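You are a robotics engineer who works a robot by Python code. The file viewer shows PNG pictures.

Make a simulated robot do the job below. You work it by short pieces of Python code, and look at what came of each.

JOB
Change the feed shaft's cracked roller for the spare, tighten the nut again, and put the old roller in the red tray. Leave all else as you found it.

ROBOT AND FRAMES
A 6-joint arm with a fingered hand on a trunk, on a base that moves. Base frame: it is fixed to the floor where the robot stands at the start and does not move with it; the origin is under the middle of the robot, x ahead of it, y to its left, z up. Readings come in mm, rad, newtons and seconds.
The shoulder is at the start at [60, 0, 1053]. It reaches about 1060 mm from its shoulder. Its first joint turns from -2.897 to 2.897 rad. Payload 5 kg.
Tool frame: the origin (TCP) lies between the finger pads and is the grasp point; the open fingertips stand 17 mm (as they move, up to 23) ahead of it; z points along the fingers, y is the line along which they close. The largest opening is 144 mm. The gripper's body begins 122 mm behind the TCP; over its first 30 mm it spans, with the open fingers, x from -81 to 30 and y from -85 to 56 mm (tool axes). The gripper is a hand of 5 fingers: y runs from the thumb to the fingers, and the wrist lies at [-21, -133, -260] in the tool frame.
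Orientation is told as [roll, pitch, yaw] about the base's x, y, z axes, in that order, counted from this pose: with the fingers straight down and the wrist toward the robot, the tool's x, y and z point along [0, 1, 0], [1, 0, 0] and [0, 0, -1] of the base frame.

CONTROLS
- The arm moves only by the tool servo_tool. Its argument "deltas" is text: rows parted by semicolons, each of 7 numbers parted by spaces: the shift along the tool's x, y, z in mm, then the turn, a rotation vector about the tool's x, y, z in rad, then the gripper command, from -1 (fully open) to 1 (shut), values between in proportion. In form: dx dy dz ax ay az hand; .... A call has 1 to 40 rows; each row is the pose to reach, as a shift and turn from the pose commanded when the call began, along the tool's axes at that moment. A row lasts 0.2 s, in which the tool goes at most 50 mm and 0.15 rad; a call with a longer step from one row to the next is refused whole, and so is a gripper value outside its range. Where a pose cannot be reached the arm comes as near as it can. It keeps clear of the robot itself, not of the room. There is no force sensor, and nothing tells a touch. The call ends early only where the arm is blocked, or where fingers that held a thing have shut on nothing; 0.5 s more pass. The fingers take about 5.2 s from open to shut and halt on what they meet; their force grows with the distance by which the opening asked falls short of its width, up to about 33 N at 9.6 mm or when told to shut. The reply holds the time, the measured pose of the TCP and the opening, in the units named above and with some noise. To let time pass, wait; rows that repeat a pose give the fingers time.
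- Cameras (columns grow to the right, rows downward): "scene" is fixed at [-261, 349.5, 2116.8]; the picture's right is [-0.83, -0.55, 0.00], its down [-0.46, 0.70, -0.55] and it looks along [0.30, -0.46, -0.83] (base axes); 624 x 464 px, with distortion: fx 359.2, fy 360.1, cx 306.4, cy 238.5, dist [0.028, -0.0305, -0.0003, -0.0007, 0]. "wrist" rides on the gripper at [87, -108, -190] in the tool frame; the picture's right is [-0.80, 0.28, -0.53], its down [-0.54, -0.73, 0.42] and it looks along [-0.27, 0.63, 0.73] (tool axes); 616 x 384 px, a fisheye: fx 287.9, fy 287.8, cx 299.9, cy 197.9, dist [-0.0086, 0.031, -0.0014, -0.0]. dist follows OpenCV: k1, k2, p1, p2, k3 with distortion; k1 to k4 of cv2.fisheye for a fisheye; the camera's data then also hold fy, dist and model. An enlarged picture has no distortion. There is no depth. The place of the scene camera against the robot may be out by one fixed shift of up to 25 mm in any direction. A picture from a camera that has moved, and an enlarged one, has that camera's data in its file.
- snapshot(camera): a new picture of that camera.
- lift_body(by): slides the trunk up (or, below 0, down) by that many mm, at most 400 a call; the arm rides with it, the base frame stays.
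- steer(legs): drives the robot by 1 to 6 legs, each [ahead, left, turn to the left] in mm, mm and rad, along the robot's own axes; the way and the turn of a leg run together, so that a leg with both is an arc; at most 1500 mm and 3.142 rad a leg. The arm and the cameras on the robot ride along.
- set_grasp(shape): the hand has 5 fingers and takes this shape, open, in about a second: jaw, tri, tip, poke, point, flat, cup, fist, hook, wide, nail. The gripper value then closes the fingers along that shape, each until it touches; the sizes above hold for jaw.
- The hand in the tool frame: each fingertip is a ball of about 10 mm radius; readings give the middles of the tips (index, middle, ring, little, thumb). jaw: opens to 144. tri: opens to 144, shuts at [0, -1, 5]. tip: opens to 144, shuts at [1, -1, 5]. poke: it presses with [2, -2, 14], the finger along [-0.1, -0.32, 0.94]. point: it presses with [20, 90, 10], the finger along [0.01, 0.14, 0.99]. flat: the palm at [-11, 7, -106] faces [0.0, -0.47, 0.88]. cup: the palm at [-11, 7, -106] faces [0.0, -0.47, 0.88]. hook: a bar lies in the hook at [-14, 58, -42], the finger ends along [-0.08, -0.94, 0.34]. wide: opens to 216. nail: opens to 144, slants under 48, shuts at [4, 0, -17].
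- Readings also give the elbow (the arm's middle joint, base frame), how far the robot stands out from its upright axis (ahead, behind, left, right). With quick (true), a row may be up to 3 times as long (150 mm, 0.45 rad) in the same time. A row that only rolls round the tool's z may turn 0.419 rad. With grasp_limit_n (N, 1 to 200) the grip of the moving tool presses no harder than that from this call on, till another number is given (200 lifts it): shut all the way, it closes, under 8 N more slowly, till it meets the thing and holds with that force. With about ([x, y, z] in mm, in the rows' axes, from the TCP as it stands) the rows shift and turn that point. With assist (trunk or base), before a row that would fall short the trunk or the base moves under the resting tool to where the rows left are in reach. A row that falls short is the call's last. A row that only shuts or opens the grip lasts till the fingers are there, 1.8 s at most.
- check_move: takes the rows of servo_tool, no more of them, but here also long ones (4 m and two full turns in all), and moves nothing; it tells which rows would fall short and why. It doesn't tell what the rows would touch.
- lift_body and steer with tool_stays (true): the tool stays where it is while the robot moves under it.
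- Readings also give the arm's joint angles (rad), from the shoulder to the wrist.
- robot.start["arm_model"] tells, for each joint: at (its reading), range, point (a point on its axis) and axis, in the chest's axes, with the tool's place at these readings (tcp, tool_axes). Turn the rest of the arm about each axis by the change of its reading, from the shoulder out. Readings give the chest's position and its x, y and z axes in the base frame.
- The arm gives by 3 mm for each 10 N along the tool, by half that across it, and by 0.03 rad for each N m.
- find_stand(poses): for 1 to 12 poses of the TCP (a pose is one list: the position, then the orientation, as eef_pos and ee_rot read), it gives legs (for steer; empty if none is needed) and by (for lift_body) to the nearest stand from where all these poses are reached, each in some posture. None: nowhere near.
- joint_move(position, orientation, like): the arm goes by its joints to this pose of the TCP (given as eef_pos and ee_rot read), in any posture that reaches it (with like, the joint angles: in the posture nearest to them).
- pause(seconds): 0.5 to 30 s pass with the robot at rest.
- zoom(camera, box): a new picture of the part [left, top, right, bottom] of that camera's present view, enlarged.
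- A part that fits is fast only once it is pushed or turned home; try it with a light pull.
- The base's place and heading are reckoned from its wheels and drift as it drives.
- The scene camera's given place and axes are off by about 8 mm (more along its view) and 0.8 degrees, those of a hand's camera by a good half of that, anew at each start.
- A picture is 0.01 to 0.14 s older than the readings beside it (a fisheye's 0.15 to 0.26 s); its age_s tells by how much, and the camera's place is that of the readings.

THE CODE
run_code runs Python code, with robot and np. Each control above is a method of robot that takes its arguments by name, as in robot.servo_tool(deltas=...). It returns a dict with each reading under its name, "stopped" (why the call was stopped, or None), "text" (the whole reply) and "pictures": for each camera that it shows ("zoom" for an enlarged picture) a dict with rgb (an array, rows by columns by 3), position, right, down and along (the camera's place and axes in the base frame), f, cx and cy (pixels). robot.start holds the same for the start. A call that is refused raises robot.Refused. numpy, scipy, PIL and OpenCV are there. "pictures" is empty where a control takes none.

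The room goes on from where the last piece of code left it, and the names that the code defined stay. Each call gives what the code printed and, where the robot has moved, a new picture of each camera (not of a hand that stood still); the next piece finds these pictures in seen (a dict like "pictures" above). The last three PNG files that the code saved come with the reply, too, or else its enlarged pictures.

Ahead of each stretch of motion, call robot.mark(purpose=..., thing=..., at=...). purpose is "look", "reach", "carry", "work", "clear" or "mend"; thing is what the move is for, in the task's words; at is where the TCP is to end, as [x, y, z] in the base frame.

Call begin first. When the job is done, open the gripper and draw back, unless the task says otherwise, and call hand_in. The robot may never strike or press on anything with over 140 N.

Request:
begin()

```text
The code runs in /workdir/runs/start0.
time_s: 0.0
eef_pos: [447.1, -258.5, 1068.8]
ee_rot: [0.001, -0.001, -0.003]
width: 143.7
shape: jaw
fingertips: [[9.3, 80.9, 4.5], [-15.7, 81.6, 6.6], [-39.1, 83.6, -0.1], [-61.2, 79.3, -26.4], [0.4, -82.6, 3.3]]
joint angles: [0.836, -0.183, 0.0, 2.046, 0.318, 1.061, -1.41]
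elbow: [41.3, 20.3, 1409.8]
trunk travel left (down, up): [-462.0, 128.0]
robot x, y, heading: [0.6, -1.1, -0.008]
stands out: [555.0, 319.0, 319.0, 348.0]
chest position: [-0.1, -0.1, 1052.2]
chest axes: [[1.0, 0.0, -0.0003], [0.0, 1.0, 0.0002], [0.0003, -0.0002, 1.0]]
at 0 s; pictures: scene, wrist
```

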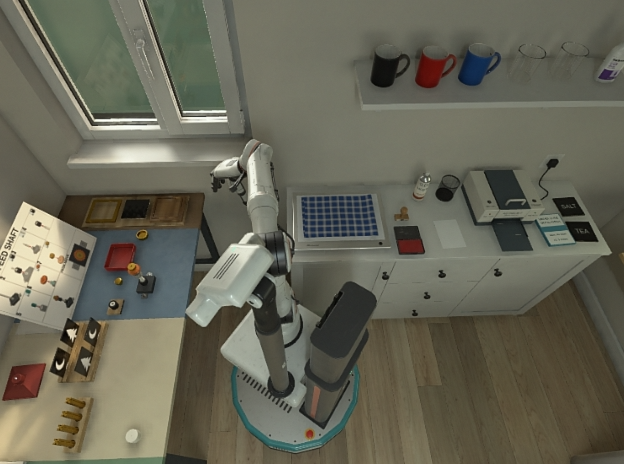

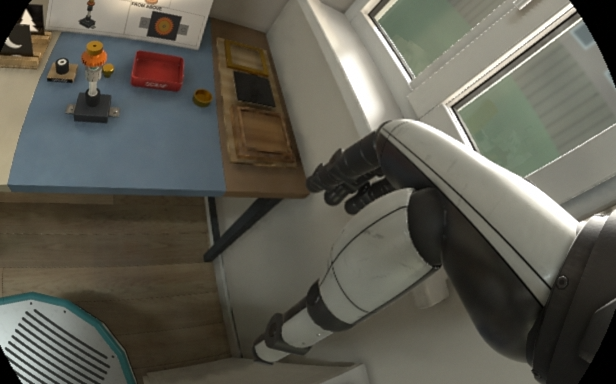

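```python
print(robot.start.keys())
print(robot.start['text'])
print(robot.start['arm_model'])
from PIL import Image
def save(p,name):
    Image.fromarray(np.asarray(p['rgb']).astype('uint8')).save(name)
for cam,box,n in [('scene',[0,195,110,335],'a.png'),('scene',[90,220,180,325],'b.png'),('wrist',[40,20,220,140],'c.png')]:
    r=robot.zoom(camera=cam,box=box)
    p=r['pictures']['zoom']
    print({k:v for k,v in p.items() if k!='rgb'},p['rgb'].shape)
    save(p,n)
print(r['text'])
```

```text
dict_keys(['stopped', 'text', 'time_s', 'eef_pos', 'ee_rot', 'width', 'shape', 'fingertips', 'joint angles', 'elbow', 'trunk travel left (down, up)', 'robot x, y, heading', 'stands out', 'chest position', 'chest axes', 'pictures', 'arm_model'])
time_s: 0.0
eef_pos: [447.1, -258.5, 1068.8]
ee_rot: [0.001, -0.001, -0.003]
width: 143.7
shape: jaw
fingertips: [[9.3, 80.9, 4.5], [-15.7, 81.6, 6.6], [-39.1, 83.6, -0.1], [-61.2, 79.3, -26.4], [0.4, -82.6, 3.3]]
joint angles: [0.836, -0.183, 0.0, 2.046, 0.318, 1.061, -1.41]
elbow: [41.3, 20.3, 1409.8]
trunk travel left (down, up): [-462.0, 128.0]
robot x, y, heading: [0.6, -1.1, -0.008]
stands out: [555.0, 319.0, 319.0, 348.0]
chest position: [-0.1, -0.1, 1052.2]
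chest axes: [[1.0, 0.0, -0.0003], [0.0, 1.0, 0.0002], [0.0003, -0.0002, 1.0]]
{'at': [0.83566, -0.18343, 0.0, 2.04553, 0.31695, 1.06116, -1.40953], 'range': [[-2.86234, 2.86234], [-1.46608, 2.05949], [0.0, 0.0], [0.03491, 2.56563], [-2.86234, 2.86234], [-2.86234, 2.86234], [-3.00197, 3.00197]], 'point': [[59.7, 0.1, -171.4], [59.7, 0.2, 0.3], [46.7, 14.6, 104.6], [42.1, 19.6, 355.2], [134.0, -82.0, 355.0], [313.3, -280.3, 275.0], [355.4, -280.3, 219.1]], 'axis': [[0.0003, -0.0002, -1.0], [0.7417, 0.6707, 0.0001], [0.0, 0.0, 0.0], [0.7417, 0.6707, 0.0001], [0.6426, -0.7105, -0.2868], [0.9836, 0.1391, 0.1152], [0.6021, -0.0002, -0.7985]], 'slides': [False, False, False, False, False, False, False], 'tcp': [446.7, -259.0, 14.9], 'tool_axes': [[0.0, 1.0, -0.0003], [1.0, 0.0, 0.0003], [0.0003, -0.0003, -1.0]]}
{'position': array([-261. ,  349.5, 2116.8]), 'right': array([-0.835 , -0.5503,  0.    ]), 'down': array([-0.4592,  0.6969, -0.5509]), 'along': array([ 0.3031, -0.46  , -0.8346]), 'f': 1184.7, 'cx': 1083.1, 'cy': 142.0, 'age_s': 0.052} (458, 624, 3)
{'position': array([-261. ,  349.5, 2116.8]), 'right': array([-0.835 , -0.5503,  0.    ]), 'down': array([-0.4592,  0.6969, -0.5509]), 'along': array([ 0.3031, -0.46  , -0.8346]), 'f': 1578.7, 'cx': 1060.3, 'cy': 80.5, 'age_s': 0.052} (458, 624, 3)
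{'position': array([ 337.4, -173.8, 1255.3]), 'right': array([ 0.2831, -0.7957,  0.5354]), 'down': array([-0.7261, -0.5426, -0.4224]), 'along': array([ 0.6266, -0.2691, -0.7313]), 'f': 514.1, 'cx': 764.4, 'cy': 623.4, 'age_s': 0.188} (616, 616, 3)
1.79 times; it has an f, cx and cy of its own
at 0 s; pictures: a.png, b.png, c.png
```

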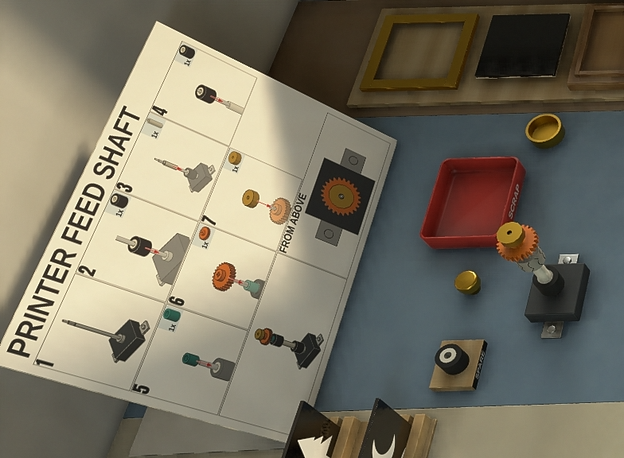

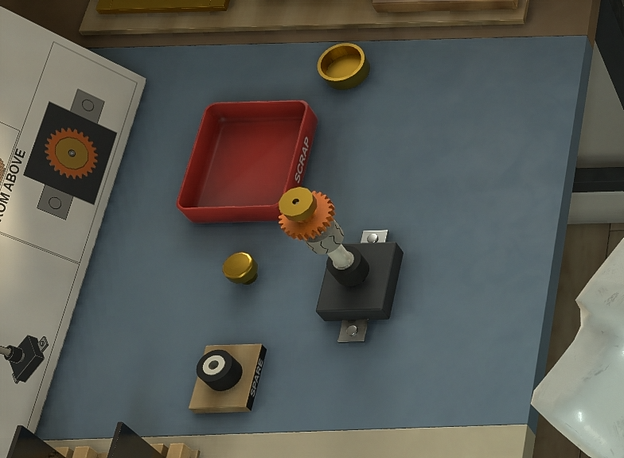

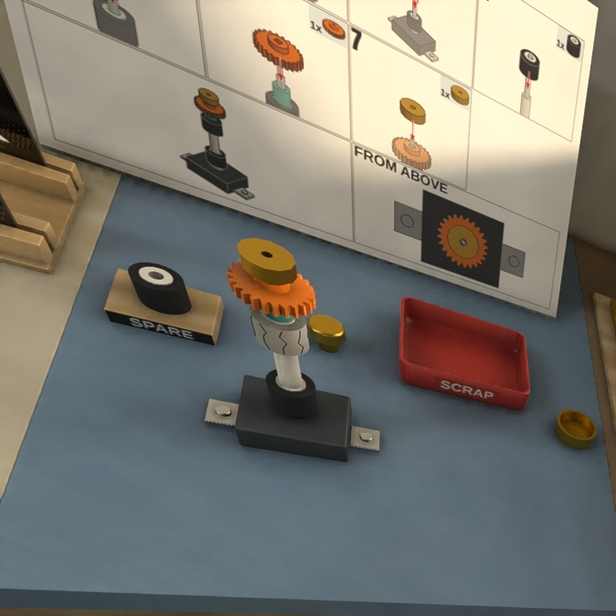

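```python
Z={}
def zoom(cam,box,n,rot=0):
    r=robot.zoom(camera=cam,box=box)
    p=r['pictures']['zoom']
    Z[n]=p
    im=Image.fromarray(np.asarray(p['rgb']).astype('uint8'))
    if rot: im=im.rotate(rot,expand=True,resample=Image.BICUBIC)
    im.save(n+'.png')
    print(n,{k:v for k,v in p.items() if k!='rgb'},p['rgb'].shape)
    return p
zoom('scene',[0,200,70,270],'a',rot=-65)
zoom('scene',[0,255,80,335],'b',rot=-65)
zoom('scene',[118,255,168,302],'c');
```

```text
a {'position': array([-261. ,  349.5, 2116.8]), 'right': array([-0.835 , -0.5503,  0.    ]), 'down': array([-0.4592,  0.6969, -0.5509]), 'along': array([ 0.3031, -0.46  , -0.8346]), 'f': 2370.9, 'cx': 2090.9, 'cy': 251.5, 'age_s': 0.052} (458, 624, 3)
b {'position': array([-261. ,  349.5, 2116.8]), 'right': array([-0.835 , -0.5503,  0.    ]), 'down': array([-0.4592,  0.6969, -0.5509]), 'along': array([ 0.3031, -0.46  , -0.8346]), 'f': 2071.1, 'cx': 1838.9, 'cy': -94.8, 'age_s': 0.052} (458, 624, 3)
c {'position': array([-261. ,  349.5, 2116.8]), 'right': array([-0.835 , -0.5503,  0.    ]), 'down': array([-0.4592,  0.6969, -0.5509]), 'along': array([ 0.3031, -0.46  , -0.8346]), 'f': 3528.6, 'cx': 1907.8, 'cy': -161.4, 'age_s': 0.052} (458, 624, 3)
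at 0 s; pictures: a.png, b.png, c.png
```

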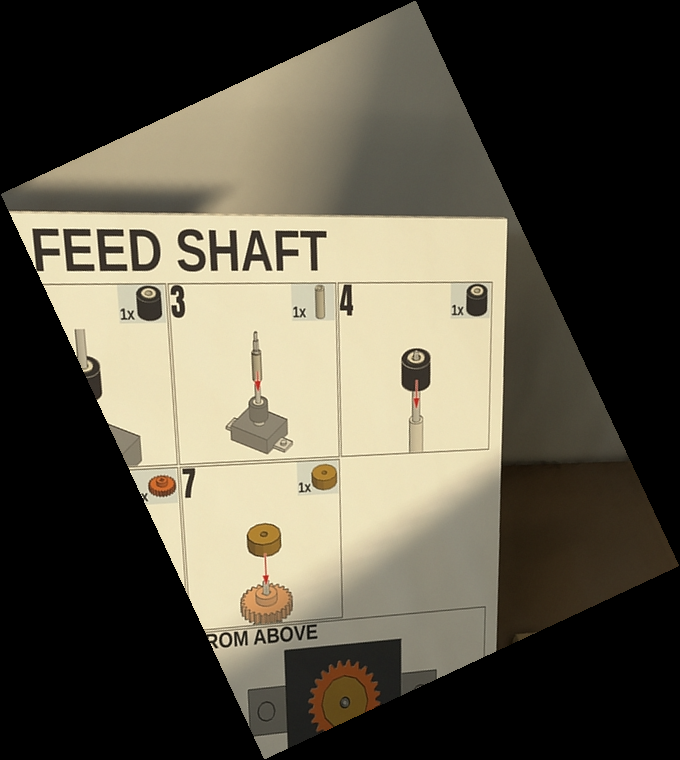

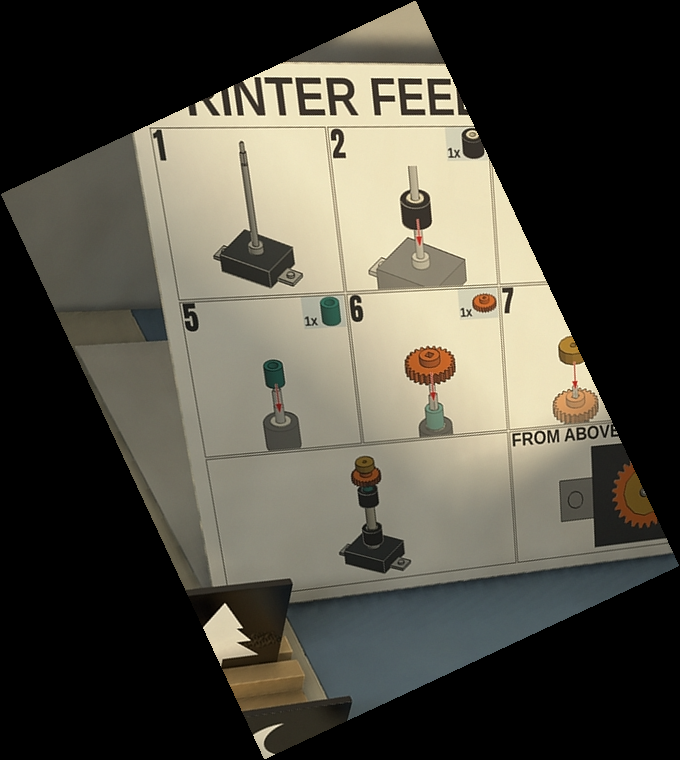

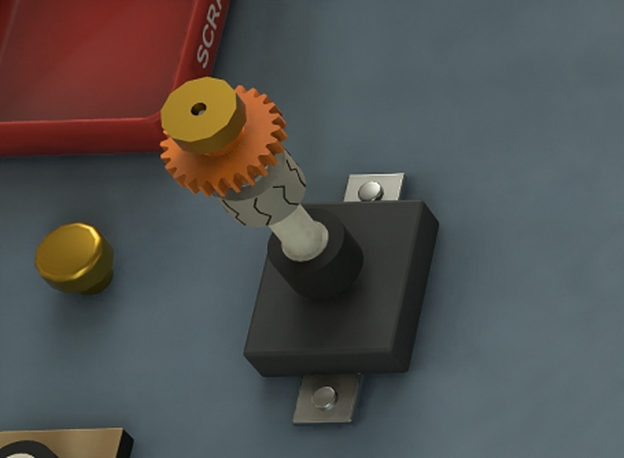

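```python
zoom('wrist',[65,35,125,125],'w1')
zoom('wrist',[40,40,125,95],'w2')
zoom('scene',[95,265,135,320],'s2');
```

```text
w1 {'position': array([ 337.4, -173.8, 1255.3]), 'right': array([ 0.2831, -0.7957,  0.5354]), 'down': array([-0.7261, -0.5426, -0.4224]), 'along': array([ 0.6266, -0.2691, -0.7313]), 'f': 1132.9, 'cx': 1397.1, 'cy': 951.9, 'age_s': 0.188} (616, 616, 3)
w2 {'position': array([ 337.4, -173.8, 1255.3]), 'right': array([ 0.2831, -0.7957,  0.5354]), 'down': array([-0.7261, -0.5426, -0.4224]), 'along': array([ 0.6266, -0.2691, -0.7313]), 'f': 882.7, 'cx': 1259.8, 'cy': 880.3, 'age_s': 0.188} (616, 616, 3)
s2 {'position': array([-261. ,  349.5, 2116.8]), 'right': array([-0.835 , -0.5503,  0.    ]), 'down': array([-0.4592,  0.6969, -0.5509]), 'along': array([ 0.3031, -0.46  , -0.8346]), 'f': 3019.2, 'cx': 1909.8, 'cy': -221.2, 'age_s': 0.052} (458, 624, 3)
at 0 s; pictures: w1.png, w2.png, s2.png
```

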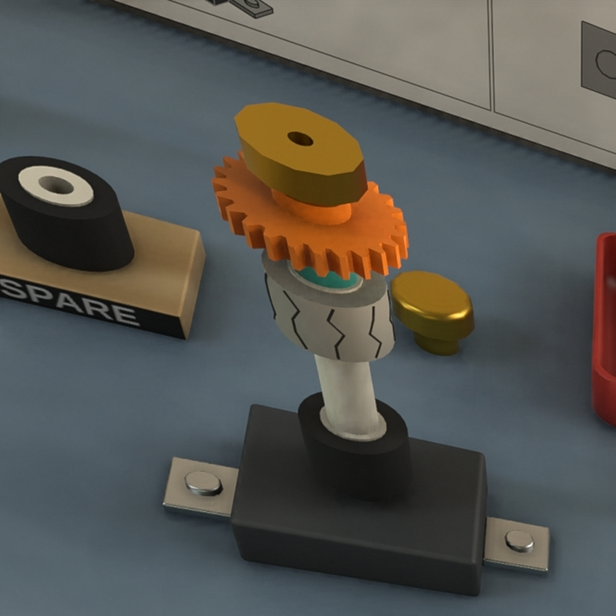

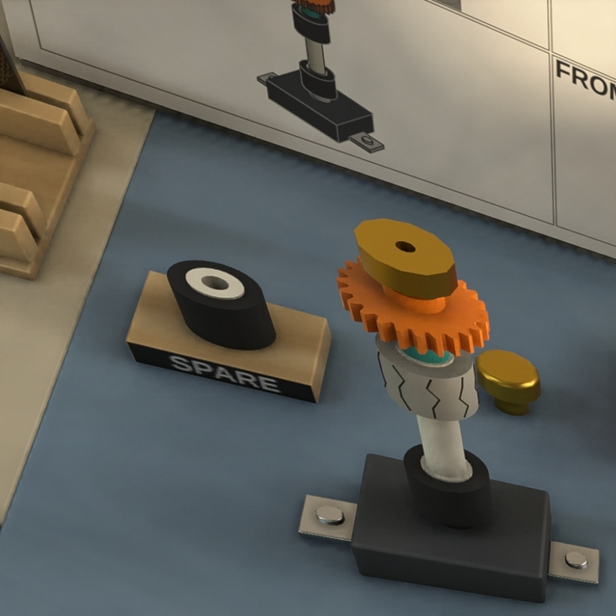

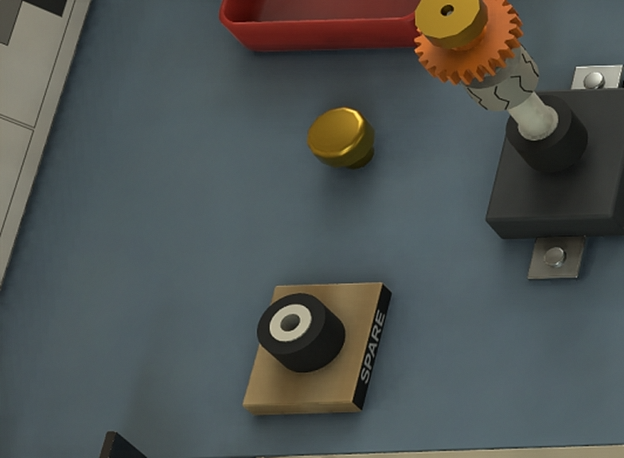

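```python
def ray(p,u,v):
    d=np.array(p['along'])+np.array(p['right'])*(u-p['cx'])/p['f']+np.array(p['down'])*(v-p['cy'])/p['f']
    return np.array(p['position'],float),d/np.linalg.norm(d)
def tri(*rays):
    A=np.zeros((3,3));b=np.zeros(3)
    for o,d in rays:
        M=np.eye(3)-np.outer(d,d);A+=M;b+=M@o
    x=np.linalg.solve(A,b)
    return x,[np.linalg.norm((np.eye(3)-np.outer(d,d))@(x-o)) for o,d in rays]
def onz(p,u,v,z):
    o,d=ray(p,u,v);return o+d*(z-o[2])/d[2]
def proj(p,X):
    d=np.array(X,float)-p['position'];z=d@p['along']
    return np.array([p['cx']+p['f']*(d@p['right'])/z,p['cy']+p['f']*(d@p['down'])/z]).T
np.set_printoptions(precision=2,suppress=True)
for n,a,b in [('nut',('c',198.5,109),('w1',300,138)),('scrR',('c',370,190),('w1',519,540)),('scrL',('c',324,397),('w1',203,482)),('spare',('s2',290,322),('w1',56,185)),('knob',('c',70,252),('w1',431,294)),
   ('blockFL',('c',245,352),('w1',251,406)),('blockNL',('c',392,350),('w1',233,520)),('blockNR',('c',423,201),('w1',485,560)),('plateNR',('c',405,173),('w1',549,569)),('plateFL',('c',293,422),('w1',174,458)),
   ('spareblkNR',('s2',384,283),('w2',313,373)),('spareblkNL',('s2',354,402),('w2',127,340))]:
    print(n,tri(ray(Z[a[0]],*a[1:]),ray(Z[b[0]],*b[1:])))
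S0=dict(Z)
zoom('scene',[124,259,146,281],'s3')
zoom('wrist',[78,38,112,80],'w3');
```

```text
nut (array([664.08, 156.71, 905.8 ]), [np.float64(2.8621034061726687), np.float64(2.862103406172572)])
scrR (array([698.36, 115.28, 732.48]), [np.float64(6.200462701306285), np.float64(6.200462701306071)])
scrL (array([635.35, 195.71, 738.99]), [np.float64(6.956319836474505), np.float64(6.956319836474355)])
spare (array([693.39, 293.05, 774.13]), [np.float64(5.5644432843747325), np.float64(5.5644432843744775)])
knob (array([769.53, 211.25, 756.27]), [np.float64(3.792223705019786), np.float64(3.7922237050196608)])
blockFL (array([667.91, 201.89, 755.6 ]), [np.float64(6.775632385205726), np.float64(6.7756323852058165)])
blockNL (array([618.19, 166.64, 754.69]), [np.float64(6.28861636799625), np.float64(6.28861636799618)])
blockNR (array([668.49, 108.31, 745.35]), [np.float64(4.211153883507172), np.float64(4.211153883507179)])
plateNR (array([695.97,  99.91, 727.72]), [np.float64(5.478055067957573), np.float64(5.47805506795742)])
plateFL (array([639.25, 210.65, 736.53]), [np.float64(6.93460457140371), np.float64(6.934604571403727)])
spareblkNR (array([691.96, 253.  , 750.61]), [np.float64(2.4974112459158695), np.float64(2.4974112459155764)])
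spareblkNL (array([652.79, 302.32, 749.49]), [np.float64(5.7754012439037385), np.float64(5.775401243903645)])
s3 {'position': array([-261. ,  349.5, 2116.8]), 'right': array([-0.83, -0.55,  0.  ]), 'down': array([-0.46,  0.7 , -0.55]), 'along': array([ 0.3 , -0.46, -0.83]), 'f': 5459.6, 'cx': 2901.5, 'cy': -246.5, 'age_s': 0.052} (458, 624, 3)
w3 {'position': array([ 337.4, -173.8, 1255.3]), 'right': array([ 0.28, -0.8 ,  0.54]), 'down': array([-0.73, -0.54, -0.42]), 'along': array([ 0.63, -0.27, -0.73]), 'f': 2157.7, 'cx': 2375.1, 'cy': 1716.2, 'age_s': 0.188} (616, 616, 3)
at 0 s; pictures: s3.png, w3.png
```

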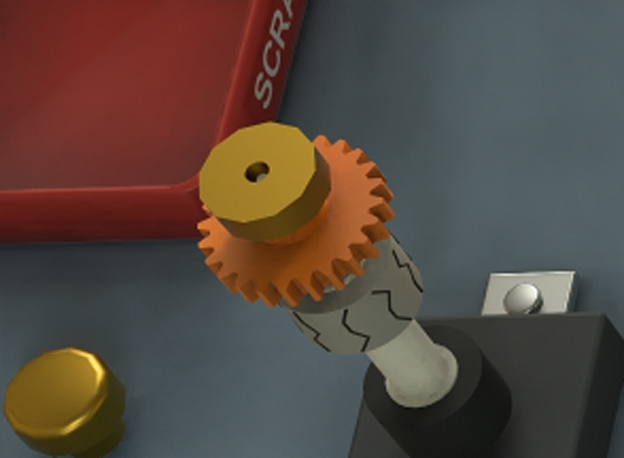

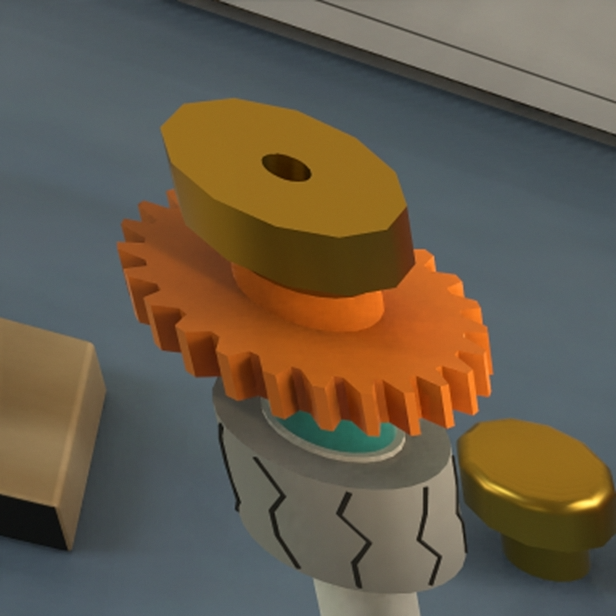

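```python
import cv2
sp=robot.start['pictures']
for k in sp: print(k,{a:b for a,b in sp[k].items() if a!='rgb'})
def rawpix(p,X):
    d=np.atleast_2d(np.array(X,float))-p['position']
    c=np.stack([d@p['right'],d@p['down'],d@p['along']],1)
    K=np.array([[p['f'],0,p['cx']],[0,p.get('fy',p['f']),p['cy']],[0,0,1]])
    if len(p['dist'])==4:
        uv,_=cv2.fisheye.projectPoints(c.reshape(-1,1,3),np.zeros(3),np.zeros(3),K,np.array(p['dist'],float))
    else:
        uv,_=cv2.projectPoints(c.reshape(-1,1,3),np.zeros(3),np.zeros(3),K,np.array(p['dist'],float))
    return uv.reshape(-1,2)
# first zoom's data
p0=dict(Z['c']);p0.update(f=1184.7,cx=1083.1,cy=142.0)
for n,(u,v) in [('d1',(85,327)),('d2',(228,280)),('d3',(172,165))]:
    o,d=ray(p0,u,v);uv=rawpix(sp['scene'],o+1000*d)[0];print(uv)
    zoom('scene',[int(max(0,uv[0]-9)),int(uv[1]-9),int(max(0,uv[0]-9)+18),int(uv[1]+9)],n,rot=-65)
```

```text
scene {'position': array([-261. ,  349.5, 2116.8]), 'right': array([-0.83, -0.55,  0.  ]), 'down': array([-0.46,  0.7 , -0.55]), 'along': array([ 0.3 , -0.46, -0.83]), 'f': 359.2, 'cx': 306.4, 'cy': 238.5, 'fy': 360.1, 'dist': array([ 0.03, -0.03, -0.  , -0.  ,  0.  ]), 'model': 'radial', 'age_s': 0.052}
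wrist {'position': array([ 337.4, -173.8, 1255.3]), 'right': array([ 0.28, -0.8 ,  0.54]), 'down': array([-0.73, -0.54, -0.42]), 'along': array([ 0.63, -0.27, -0.73]), 'f': 287.9, 'cx': 299.9, 'cy': 197.9, 'fy': 287.8, 'dist': array([-0.01,  0.03, -0.  , -0.  ]), 'model': 'fisheye', 'age_s': 0.188}
[  2.01 294.98]
d1 {'position': array([-261. ,  349.5, 2116.8]), 'right': array([-0.83, -0.55,  0.  ]), 'down': array([-0.46,  0.7 , -0.55]), 'along': array([ 0.3 , -0.46, -0.83]), 'f': 5459.6, 'cx': 4804.1, 'cy': -608.8, 'age_s': 0.052} (458, 624, 3)
[ 45.13 280.72]
d2 {'position': array([-261. ,  349.5, 2116.8]), 'right': array([-0.83, -0.55,  0.  ]), 'down': array([-0.46,  0.7 , -0.55]), 'along': array([ 0.3 , -0.46, -0.83]), 'f': 5459.6, 'cx': 4254.6, 'cy': -396.8, 'age_s': 0.052} (458, 624, 3)
[ 28.08 245.5 ]
d3 {'position': array([-261. ,  349.5, 2116.8]), 'right': array([-0.83, -0.55,  0.  ]), 'down': array([-0.46,  0.7 , -0.55]), 'along': array([ 0.3 , -0.46, -0.83]), 'f': 5459.6, 'cx': 4512.4, 'cy': 130.4, 'age_s': 0.052} (458, 624, 3)
at 0 s; pictures: d1.png, d2.png, d3.png
```

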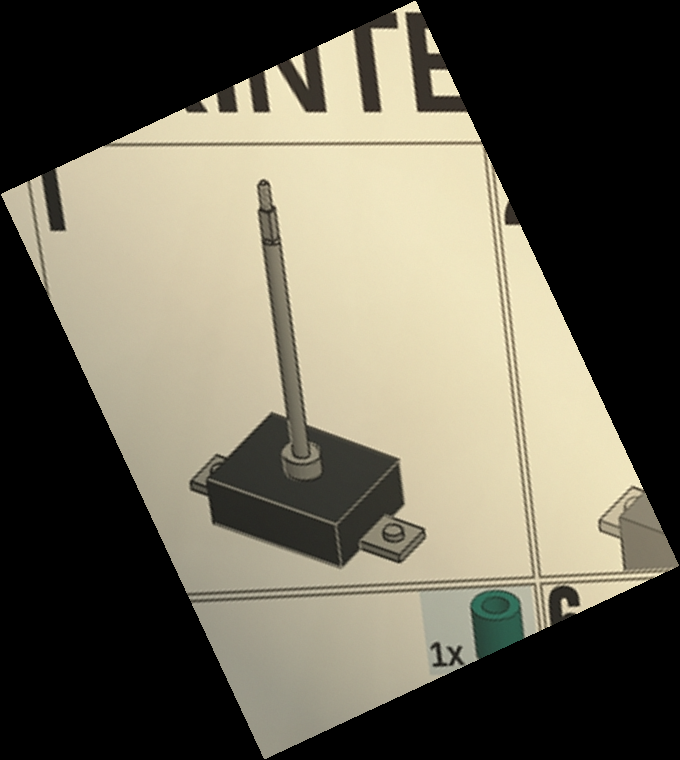

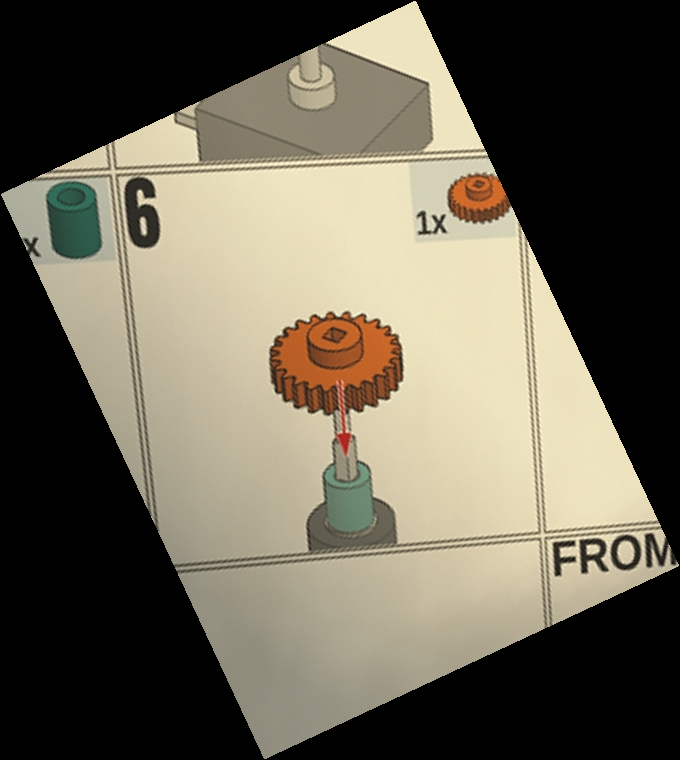

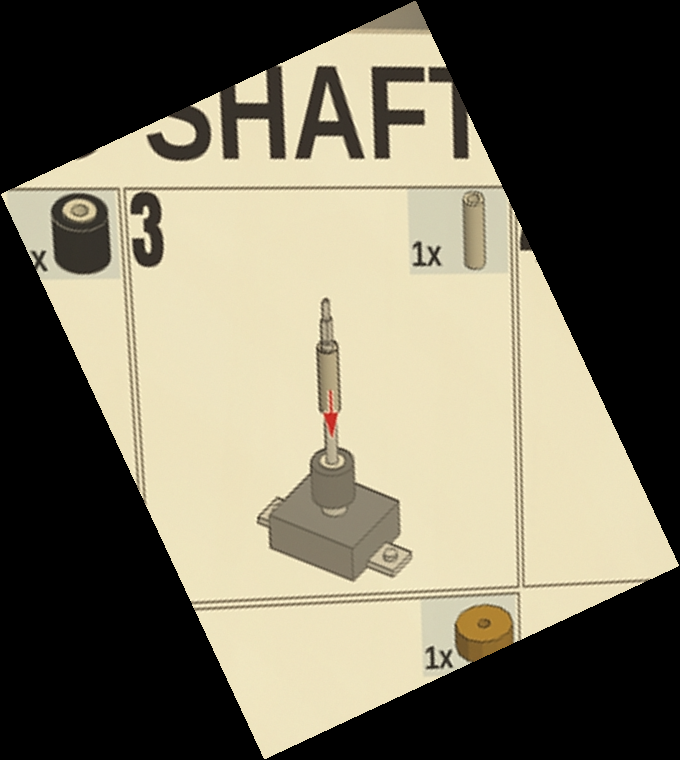

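```python
from scipy.spatial.transform import Rotation as Rot
from scipy.optimize import least_squares
r=robot.snapshot(camera='wrist');print(r.keys(),r['text'],r['pictures']['wrist']['position'])
AM=robot.start['arm_model']
R0=np.array([[0,1,0],[1,0,0],[0,0,-1.]]).T
def Rof(rpy): return Rot.from_euler('xyz',rpy).as_matrix()@R0
def fk(q,pts=False):
    R=np.eye(3);t=np.zeros(3);P=[]
    for i in range(7):
        a=np.array(AM['axis'][i]);p=np.array(AM['point'][i]);P.append(R@p+t)
        if np.linalg.norm(a)<.5: continue
        Ri=Rot.from_rotvec(a/np.linalg.norm(a)*(q[i]-AM['at'][i])).as_matrix()
        t=R@(p-Ri@p)+t;R=R@Ri
    out=(R@np.array(AM['tcp'])+t,R@np.array(AM['tool_axes']).T)
    return out+(P,) if pts else out
idx=[0,1,3,4,5,6]
def ik(pos,R,q0,chest=(0,0,1052.2)):
    def f(x):
        q=np.zeros(7);q[idx]=x;p,Rr=fk(q)
        return np.r_[(p+chest-pos)/200,Rot.from_matrix(Rr@R.T).as_rotvec()]
    s=least_squares(f,np.array(q0)[idx]);q=np.zeros(7);q[idx]=s.x
    return q,np.linalg.norm(s.fun)
for chest in [(0,0,1052.2),(0,0,1150),(60,15,1150)]:
    print(chest)
    q0,e=ik(np.array([664,157,900.]),Rof([0,0,0]),AM['at'],chest)
    for sgn in (-1,1):
        q=q0
        for yaw in np.arange(0,3.7,0.1)*sgn:
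            q,e=ik(np.array([664,157,900.]),Rof([0,0,yaw]),q,chest)
            if abs(round(yaw*10))%4==0: print(round(yaw,1),q,round(e,3))
```

```text
dict_keys(['stopped', 'text', 'taken', 'pictures']) taken [ 337.4 -173.8 1255.3]
(0, 0, 1052.2)
-0.0 [-0.28  0.3   0.    1.93  2.7  -0.38 -2.31] 0.0
-0.4 [-0.38  0.34  0.    1.86  2.5  -0.71 -1.56] 0.0
-0.8 [-0.45  0.44  0.    1.72  2.64 -1.08 -1.13] 0.0
-1.2 [-0.47  0.58  0.    1.51  2.87 -1.45 -0.75] 0.0
-1.6 [-0.46  0.73  0.    1.26  3.15 -1.82 -0.37] 0.0
-2.0 [-0.42  0.89  0.    0.99  3.5  -2.2   0.08] 0.0
-2.4 [-0.36  1.05  0.    0.7   3.99 -2.64  0.69] 0.0
-2.8 [-0.3   1.14  0.    0.54  4.68 -3.14  1.52] 0.02
-3.2 [-0.23  1.17  0.    0.48  4.91 -3.14  1.9 ] 0.016
-3.6 [-0.16  1.09  0.    0.64  4.54 -2.53  1.67] 0.0
0.0 [-0.28  0.3   0.    1.93  2.7  -0.38 -2.31] 0.0
0.4 [-0.17  0.31  0.    1.91  3.68 -0.37 -3.66] 0.0
0.8 [-0.09  0.39  0.    1.79  4.11 -0.68 -4.27] 0.0
1.2 [-0.04  0.51  0.    1.61  4.21 -1.05 -4.49] 0.0
1.6 [-0.04  0.65  0.    1.38  4.25 -1.42 -4.59] 0.0
2.0 [-0.07  0.81  0.    1.12  4.3  -1.8  -4.65] 0.0
2.4 [-0.11  0.97  0.    0.84  4.4  -2.2  -4.66] 0.0
2.8 [-0.18  1.13  0.    0.55  4.63 -2.71 -4.55] 0.0
3.2 [-0.25  1.15  0.    0.51  4.84 -3.14 -4.49] 0.024
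3.6 [-0.32  1.14  0.    0.54  4.61 -3.14 -4.87] 0.009
(0, 0, 1150)
-0.0 [-0.28  0.47  0.    1.97  2.05 -0.21 -1.72] 0.0
-0.4 [-0.38  0.51  0.    1.9   2.18 -0.57 -1.28] 0.0
-0.8 [-0.45  0.6   0.    1.75  2.47 -0.93 -0.98] 0.0
-1.2 [-0.47  0.71  0.    1.55  2.76 -1.28 -0.69] 0.0
-1.6 [-0.46  0.85  0.    1.31  3.06 -1.63 -0.36] 0.0
-2.0 [-0.42  0.99  0.    1.04  3.38 -1.97  0.02] 0.0
-2.4 [-0.36  1.14  0.    0.78  3.76 -2.31  0.48] 0.0
-2.8 [-0.3   1.26  0.    0.56  4.17 -2.59  1.01] 0.0
-3.2 [-0.23  1.28  0.    0.53  4.36 -2.57  1.34] 0.0
-3.6 [-0.16  1.17  0.    0.72  4.31 -2.24  1.4 ] 0.0
0.0 [-0.28  0.47  0.    1.97  2.05 -0.21 -1.72] 0.0
0.4 [-0.17  0.48  0.    1.94  4.24 -0.18 -4.32] 0.0
0.8 [-0.09  0.55  0.    1.83  4.34 -0.54 -4.62] 0.0
1.2 [-0.04  0.66  0.    1.65  4.29 -0.9  -4.72] 0.0
1.6 [-0.04  0.78  0.    1.43  4.25 -1.26 -4.78] 0.0
2.0 [-0.07  0.93  0.    1.17  4.24 -1.62 -4.82] 0.0
2.4 [-0.11  1.07  0.    0.9   4.27 -1.98 -4.86] 0.0
2.8 [-0.18  1.21  0.    0.65  4.33 -2.34 -4.9 ] 0.0
3.2 [-0.25  1.29  0.    0.51  4.35 -2.62 -5.  ] 0.0
3.6 [-0.32  1.23  0.    0.61  4.05 -2.52 -5.43] 0.0
(60, 15, 1150)
-0.0 [-0.28  0.35  0.    2.17  1.62 -0.2  -1.29] 0.0
-0.4 [-0.4   0.39  0.    2.11  2.04 -0.55 -1.11] 0.0
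-0.8 [-0.47  0.47  0.    1.97  2.39 -0.89 -0.88] 0.0
-1.2 [-0.5   0.58  0.    1.79  2.7  -1.21 -0.62] 0.0
-1.6 [-0.48  0.7   0.    1.58  3.   -1.51 -0.33] 0.0
-2.0 [-0.44  0.81  0.    1.38  3.3  -1.79 -0.  ] 0.0
-2.4 [-0.38  0.91  0.    1.2   3.59 -2.02  0.36] 0.0
-2.8 [-0.3   0.97  0.    1.09  3.86 -2.14  0.71] 0.0
-3.2 [-0.22  0.98  0.    1.08  4.04 -2.12  0.98] 0.0
-3.6 [-0.15  0.93  0.    1.17  4.13 -1.95  1.15] 0.0
0.0 [-0.28  0.35  0.    2.17  1.62 -0.2  -1.29] 0.0
0.4 [-0.16  0.36  0.    2.15  1.52  0.16 -1.79] 0.0
0.8 [-0.07  0.42  0.    2.04  1.09  0.51 -1.94] 0.0
1.2 [-0.02  0.52  0.    1.88  0.76  0.85 -2.16] 0.0
1.6 [-0.02  0.64  0.    1.68  0.47  1.18 -2.41] 0.0
2.0 [-0.05  0.76  0.    1.47  0.2   1.49 -2.69] 0.0
2.4 [-0.1   0.87  0.    1.28 -0.08  1.78 -3.01] 0.0
2.8 [-0.17  0.95  0.    1.13 -0.37  2.01 -3.37] 0.0
3.2 [-0.25  0.98  0.    1.07 -0.63  2.14 -3.71] 0.0
3.6 [-0.32  0.96  0.    1.11 -0.81  2.12 -3.99] 0.0
at 0 s; pictures: none, as the robot has not moved
```

```python
rng=np.array(AM['range'])
for chest in [(0,0,950),(0,0,850),(0,0,750),(60,15,950),(60,15,850),(100,25,950),(100,25,850),(0,0,1180)]:
    q0,e=ik(np.array([664,157,900.]),Rof([0,0,0.3]),[-.2,.2,0,1.8,0,.4,-.5],chest)
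    out=[]
    for sgn in (-1,1):
        q=q0
        for yaw in 0.3+np.arange(0,3.7,0.1)*sgn:
            q,e=ik(np.array([664,157,900.]),Rof([0,0,yaw]),q,chest)
            if e>1e-3 or (q<rng[:,0]).any() or (q>rng[:,1]).any(): break
            last=(round(yaw,1),q)
        out.append(last)
    print(chest,q0,out)
pb=dict(Z['c']);pb.update(f=1578.7,cx=1060.3,cy=80.5)
for n,uv,z in [('edge1',(585,37),728),('edge2',(528,424),728),('matfar1',(30,440),728),('boardR',(146,78),728),('cup',(342,62),745),('tray1',(208,102),750),('tray2',(307,100),750),('tray3',(283,205),750),('tray4',(178,208),750),('knob',(238,266),750),('spare',(214,364),768),('nut',(295,201),900)]:
    print(n,onz(pb,*uv,z))
print(onz(p0,157,21,1000),onz(p0,157,21,950),onz(p0,397,140,728),onz(p0,305,445,728))
```

```text
(0, 0, 950) [-0.2   0.18  0.    1.81 -0.03  0.59 -0.34] [(np.float64(-2.1), array([-0.41,  0.89,  0.  ,  0.73, -1.61,  2.76,  1.22])), (np.float64(2.2), array([-0.09,  0.85,  0.  ,  0.81, -0.27,  2.29, -2.9 ]))]
(0, 0, 850) [-0.2   0.12  0.    1.63 -0.14  0.87 -0.38] [(np.float64(-1.8), array([-0.44,  0.78,  0.  ,  0.68, -1.83,  2.83,  0.81])), (np.float64(2.1), array([-0.08,  0.87,  0.  ,  0.53, -0.45,  2.62, -2.92]))]
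(0, 0, 750) [-0.2   0.13  0.    1.38 -0.24  1.16 -0.44] [(np.float64(-1.4), array([-0.47,  0.65,  0.  ,  0.63, -1.74,  2.6 ,  0.57])), (np.float64(1.7), array([-0.04,  0.77,  0.  ,  0.44, -0.27,  2.46, -2.37]))]
(60, 15, 950) [-0.19  0.02  0.    2.01 -0.    0.56 -0.36] [(np.float64(-2.5), array([-0.36,  0.75,  0.  ,  0.97, -1.42,  2.79,  1.6 ])), (np.float64(2.3), array([-0.09,  0.64,  0.  ,  1.15, -0.25,  2.18, -2.99]))]
(60, 15, 850) [-0.19 -0.05  0.    1.83 -0.12  0.84 -0.38] [(np.float64(-2.0), array([-0.44,  0.6 ,  0.  ,  0.98, -1.7 ,  2.81,  1.08])), (np.float64(2.2), array([-0.07,  0.6 ,  0.  ,  0.97, -0.36,  2.43, -2.96]))]
(100, 25, 950) [-0.19 -0.1   0.    2.13  0.01  0.55 -0.37] [(np.float64(-3.3), array([-0.2 ,  0.64,  0.  ,  1.14, -0.8 ,  2.57,  2.49])), (np.float64(2.3), array([-0.08,  0.51,  0.  ,  1.35, -0.21,  2.09, -2.98]))]
(100, 25, 850) [-0.19 -0.17  0.    1.94 -0.12  0.84 -0.39] [(np.float64(-2.1), array([-0.44,  0.48,  0.  ,  1.15, -1.59,  2.76,  1.25])), (np.float64(2.2), array([-0.06,  0.45,  0.  ,  1.2 , -0.3 ,  2.33, -2.94]))]
(0, 0, 1180) [-0.2   0.54  0.    1.96 -1.6  -0.07  1.55] [(np.float64(-3.3), array([-0.21,  1.3 ,  0.  ,  0.56, -0.7 ,  2.42,  2.59])), (np.float64(3.9), array([-0.37,  1.17,  0.  ,  0.79, -2.58, -2.23,  0.43]))]
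edge1 [ 700.23 -181.88  728.  ]
edge2 [444.3  170.79 728.  ]
matfar1 [814.5  433.17 728.  ]
boardR [1050.65  112.3   728.  ]
cup [879.32 -11.25 745.  ]
tray1 [952.48 100.49 750.  ]
tray2 [869.37  42.8  750.  ]
tray3 [794.42 140.77 750.  ]
tray4 [878.16 199.98 750.  ]
knob [778.65 210.47 750.  ]
spare [704.53 291.92 768.  ]
nut [672.9  155.12 900.  ]
[1177.78  204.58 1000.  ] [1242.2   198.09  950.  ] [1050.81  112.15  728.  ] [784.09 462.93 728.  ]
at 0 s; pictures: none, as the robot has not moved
```

```python
w=Z['w3'];zt=905
top=np.array([onz(w,u,v,zt) for u,v in [(161,125),(184,103),(234,99),(297,110),(357,137),(398,172),(409,208),(389,231),(339,238),(272,226),(207,196),(168,159)]])
c=top.mean(0);print(c,np.linalg.norm(top-c,axis=1),np.degrees(np.arctan2(top[:,1]-c[1],top[:,0]-c[0]))%30)
def circ_fit(p,pts,cxy):
    def f(x): return [np.linalg.norm(onz(p,u,v,x[0])[:2]-cxy)-x[1] for u,v in pts]
    s=least_squares(f,[880,15]);return s.x,np.abs(s.fun).max()
def z_at(p,uv,xy):
    o,d=ray(p,*uv);t=((np.array(xy)-o[:2])@d[:2])/(d[:2]@d[:2]);return (o+t*d)[2]
print('nut bottom',[z_at(w,uv,top[i][:2]) for uv,i in [((414,262),6),((395,286),7),((345,293),8),((280,283),9)]])
def overlay(p,circles,name,pts=(),scale=1.5):
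    im=cv2.resize(np.asarray(p['rgb']).astype('uint8'),None,fx=scale,fy=scale,interpolation=cv2.INTER_CUBIC)
    for (x,y,z,r) in circles:
        a=np.linspace(0,2*np.pi,61)[:-1]
        uv=(proj(p,np.stack([x+r*np.cos(a),y+r*np.sin(a),z+0*a],1))+.5)*scale-.5
        for u,v in uv: cv2.circle(im,(int(round(u)),int(round(v))),1,(0,255,0),-1)
    for X in pts:
        u,v=(proj(p,X)+.5)*scale-.5;cv2.drawMarker(im,(int(round(u)),int(round(v))),(255,0,255),cv2.MARKER_CROSS,12,1)
    Image.fromarray(im).save(name+'.png')
print('hub base',circ_fit(w,[(233,272),(260,308),(330,332),(380,318)],c[:2]))
print('roller top',circ_fit(w,[(212,396),(240,440),(300,473),(380,490),(440,475),(452,450)],c[:2]))
print('roller bot',circ_fit(w,[(240,515),(300,570),(390,593),(450,578)],c[:2]))
print('gear tips top',circ_fit(w,[(117,246),(130,284),(180,330),(222,356),(318,386),(402,395),(465,382),(487,330),(425,250),(143,203)],c[:2]))
print('gear tips bot',circ_fit(w,[(137,322),(188,372),(230,398),(322,430),(412,435),(472,422)],c[:2]))
x,y=c[:2]
stack=[(0,15),(-14,15),(-22,9),(-22,24),(-30,24),(-50,15),(-74,15)]
overlay(w,[(x,y,zt+dz,r) for dz,r in stack],'o1')
xs,ys,_=onz(Z['s3'],257.5,173,zt)
overlay(Z['s3'],[(xs,ys,zt+dz,r) for dz,r in stack],'o2')
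zoom('wrist',[240,130,420,380],'h0');
```

```text
[660.86 155.93 905.  ] [15.29 15.3  14.89 15.32 15.64 15.8  15.72 15.74 15.52 15.6  15.7  15.49] [3.53 5.06 5.94 5.02 4.91 5.41 3.81 5.42 5.08 3.71 2.5  3.1 ]
nut bottom [np.float64(894.5118178013868), np.float64(894.3560819360155), np.float64(894.4444379620385), np.float64(894.2866487404598)]
hub base (array([881.68,   9.75]), np.float64(0.10013916314023419))
roller top (array([854.66,  16.58]), np.float64(0.5168765123619679))
roller bot (array([830.02,  16.13]), np.float64(0.34432830537876136))
gear tips top (array([881.73,  24.19]), np.float64(0.7121792966706124))
gear tips bot (array([873.42,  24.55]), np.float64(0.6479316667950705))
h0 {'position': array([ 337.4, -173.8, 1255.3]), 'right': array([ 0.28, -0.8 ,  0.54]), 'down': array([-0.73, -0.54, -0.42]), 'along': array([ 0.63, -0.27, -0.73]), 'f': 592.3, 'cx': 227.2, 'cy': 151.4, 'age_s': 0.188} (616, 616, 3)
at 0 s; pictures: o1.png, o2.png, h0.png
```

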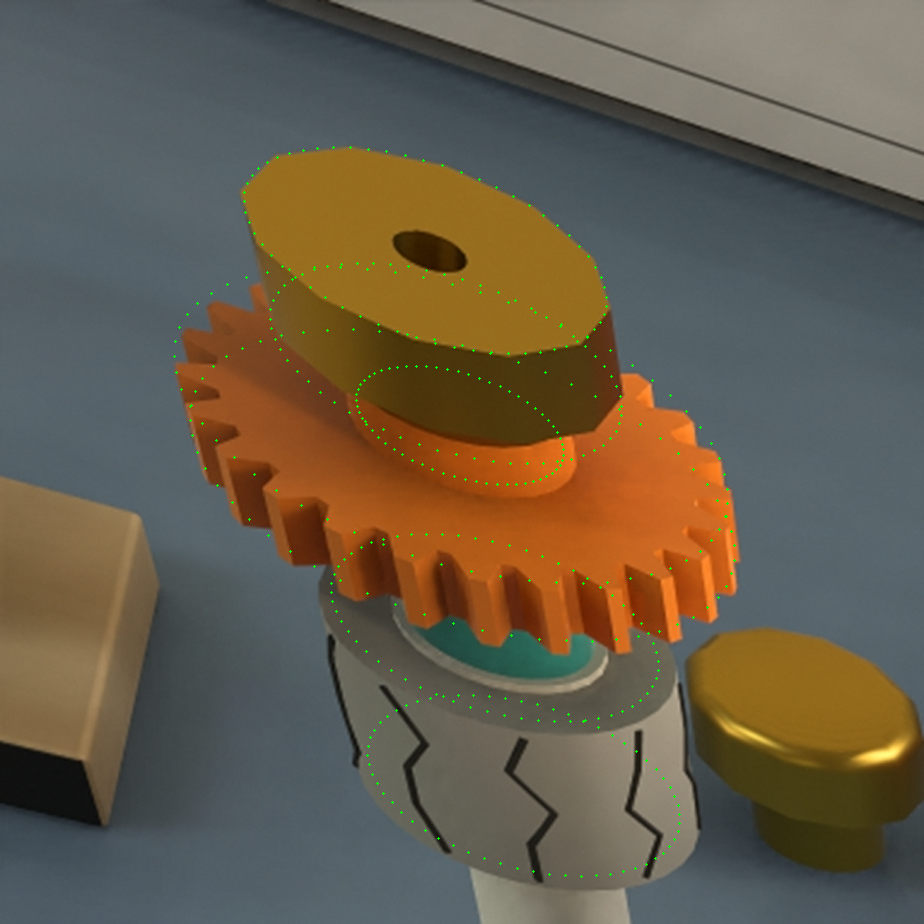

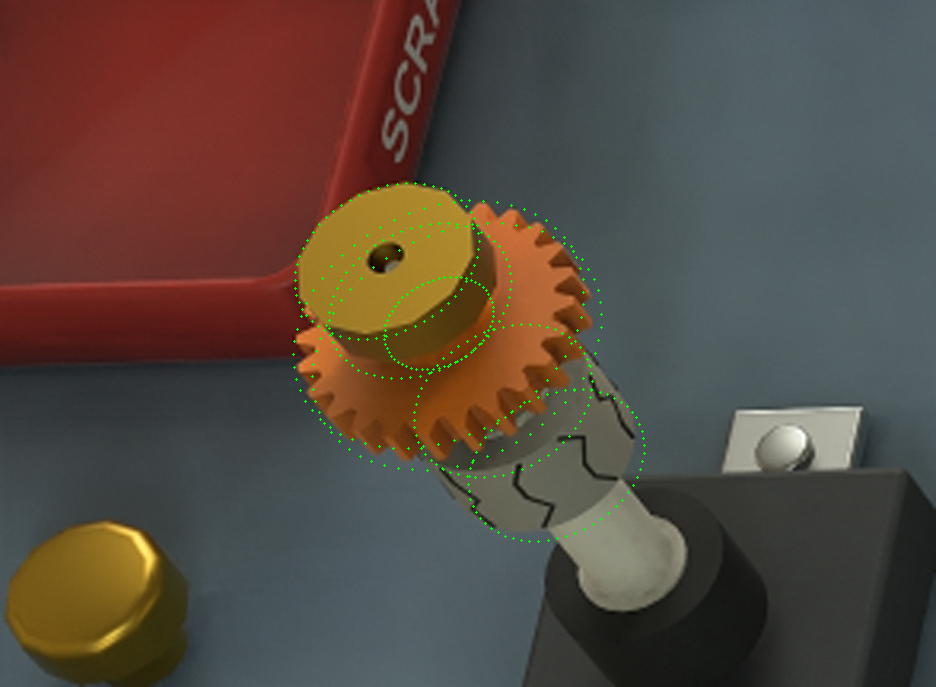

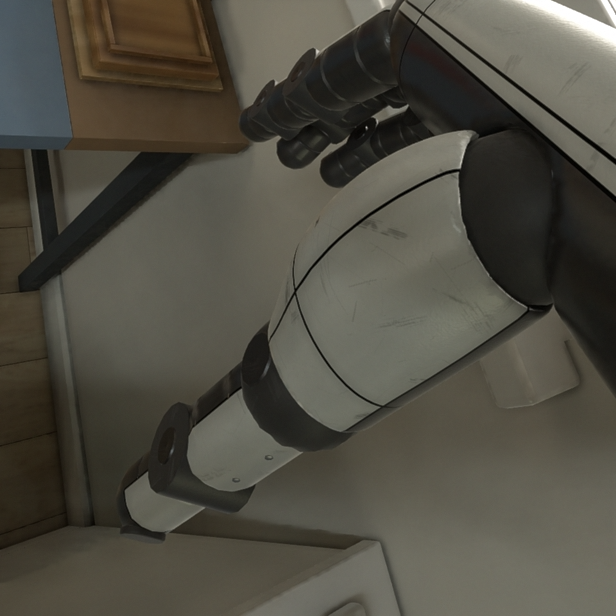

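```python
LOG=[]
class St: pass
S=St()
S.p=np.array([447.0,-258.8,1067.8]);S.R=Rof([0,0,0]);S.g=-1.0
def g_of(w): return float(np.clip(1-w/72.,-1,1))
def rec(r,tag='',show=True):
    S.last=r
    e=dict(tag=tag,cmd_p=S.p.copy(),cmd_R=S.R.copy(),g=S.g,r={k:v for k,v in r.items() if k!='pictures'},
           cam={k:v for k,v in r['pictures'].get('wrist',{}).items() if k!='rgb'})
    LOG.append(e)
    if show:
        dR=Rot.from_matrix(Rof(r['ee_rot'])@S.R.T).as_rotvec()
        print(tag,'t',r['time_s'],'stopped',r['stopped'],'pos',np.array(r['eef_pos']),'err',np.array(r['eef_pos'])-S.p,'rot',r['ee_rot'],'rerr(mrad)',dR*1000,'w',r['width'])
        print('   tips',r['fingertips'],'q',r['joint angles'],'chest',r['chest position'])
rec(robot.start,'start')
def rows_of(poses):
    out=[]
    for p,R,g in poses:
        d=S.R.T@(np.array(p)-S.p);a=Rot.from_matrix(S.R.T@R).as_rotvec()
        out.append(' '.join('%.4f'%v for v in d)+' '+' '.join('%.6f'%v for v in a)+' %.4f'%g)
    return '; '.join(out)
def run(poses,tag='',**kw):
    r=robot.servo_tool(deltas=rows_of(poses),**kw)
    S.p=np.array(poses[-1][0],float);S.R=poses[-1][1];S.g=poses[-1][2]
    rec(r,tag)
    if r['stopped']: print(r['text'])
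    return r
def line(p,R=None,g=None,step=40,astep=0.12,nmin=2):
    R=S.R if R is None else R;g=S.g if g is None else g
    d=np.array(p,float)-S.p;a=Rot.from_matrix(R@S.R.T).as_rotvec()
    n=max(nmin,int(np.ceil(1.35*max(np.linalg.norm(d)/step,np.linalg.norm(a)/astep))))
    t=np.arange(1,n+1)/n;s=0.4*t+0.6*(1-np.cos(np.pi*t))/2
    return [(S.p+d*k,Rot.from_rotvec(a*k).as_matrix()@S.R,g) for k in s]
robot.mark(purpose='reach',thing='nut',at=[661,156,912])
r=robot.set_grasp(shape='tri');rec(r,'tri')
r=robot.lift_body(by=-100);S.p[2]-=100;rec(r,'lift')
P=line([620,80,985],Rof([0,0,-0.35]),g_of(60))
print(len(P),robot.check_move(deltas=rows_of(P))['text'])
```

```text
start t 0.0 stopped None pos [ 447.1 -258.5 1068.8] err [0.1 0.3 1. ] rot [0.001, -0.001, -0.003] rerr(mrad) [ 1. -1. -3.] w 143.7
   tips [[9.3, 80.9, 4.5], [-15.7, 81.6, 6.6], [-39.1, 83.6, -0.1], [-61.2, 79.3, -26.4], [0.4, -82.6, 3.3]] q [0.836, -0.183, 0.0, 2.046, 0.318, 1.061, -1.41] chest [-0.1, -0.1, 1052.2]
tri t 0.9 stopped None pos [ 447.  -258.5 1069. ] err [0.  0.3 1.2] rot [0.001, -0.001, -0.004] rerr(mrad) [ 1. -1. -4.] w 143.2
   tips [[12.2, 80.6, 4.4], [-13.4, 82.3, 5.8], [-36.5, -10.0, -75.9], [-51.7, -14.0, -79.9], [0.4, -82.6, 3.3]] q [0.836, -0.185, 0.0, 2.046, 0.318, 1.059, -1.408] chest [-0.1, -0.1, 1052.2]
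lift t 2.7 stopped None pos [ 448.4 -259.5  966.6] err [ 1.4 -0.7 -1.2] rot [0.001, -0.001, -0.003] rerr(mrad) [ 1. -1. -3.] w 143.0
   tips [[12.2, 80.2, 5.7], [-13.4, 82.3, 5.8], [-35.0, -10.1, -79.2], [-51.8, -12.3, -87.5], [0.4, -82.6, 3.3]] q [0.834, -0.183, 0.0, 2.044, 0.316, 1.061, -1.407] chest [-0.3, 0.2, 952.4]
13 every row is in reach
fingertips at the last pose, as now bent (base frame): [[699.0, 63.0, 979.0], [693.0, 39.0, 978.0], [599.0, 50.0, 1063.0], [591.0, 35.0, 1071.0], [542.0, 108.0, 981.0]]
at 3 s; pictures: scene, wrist
```

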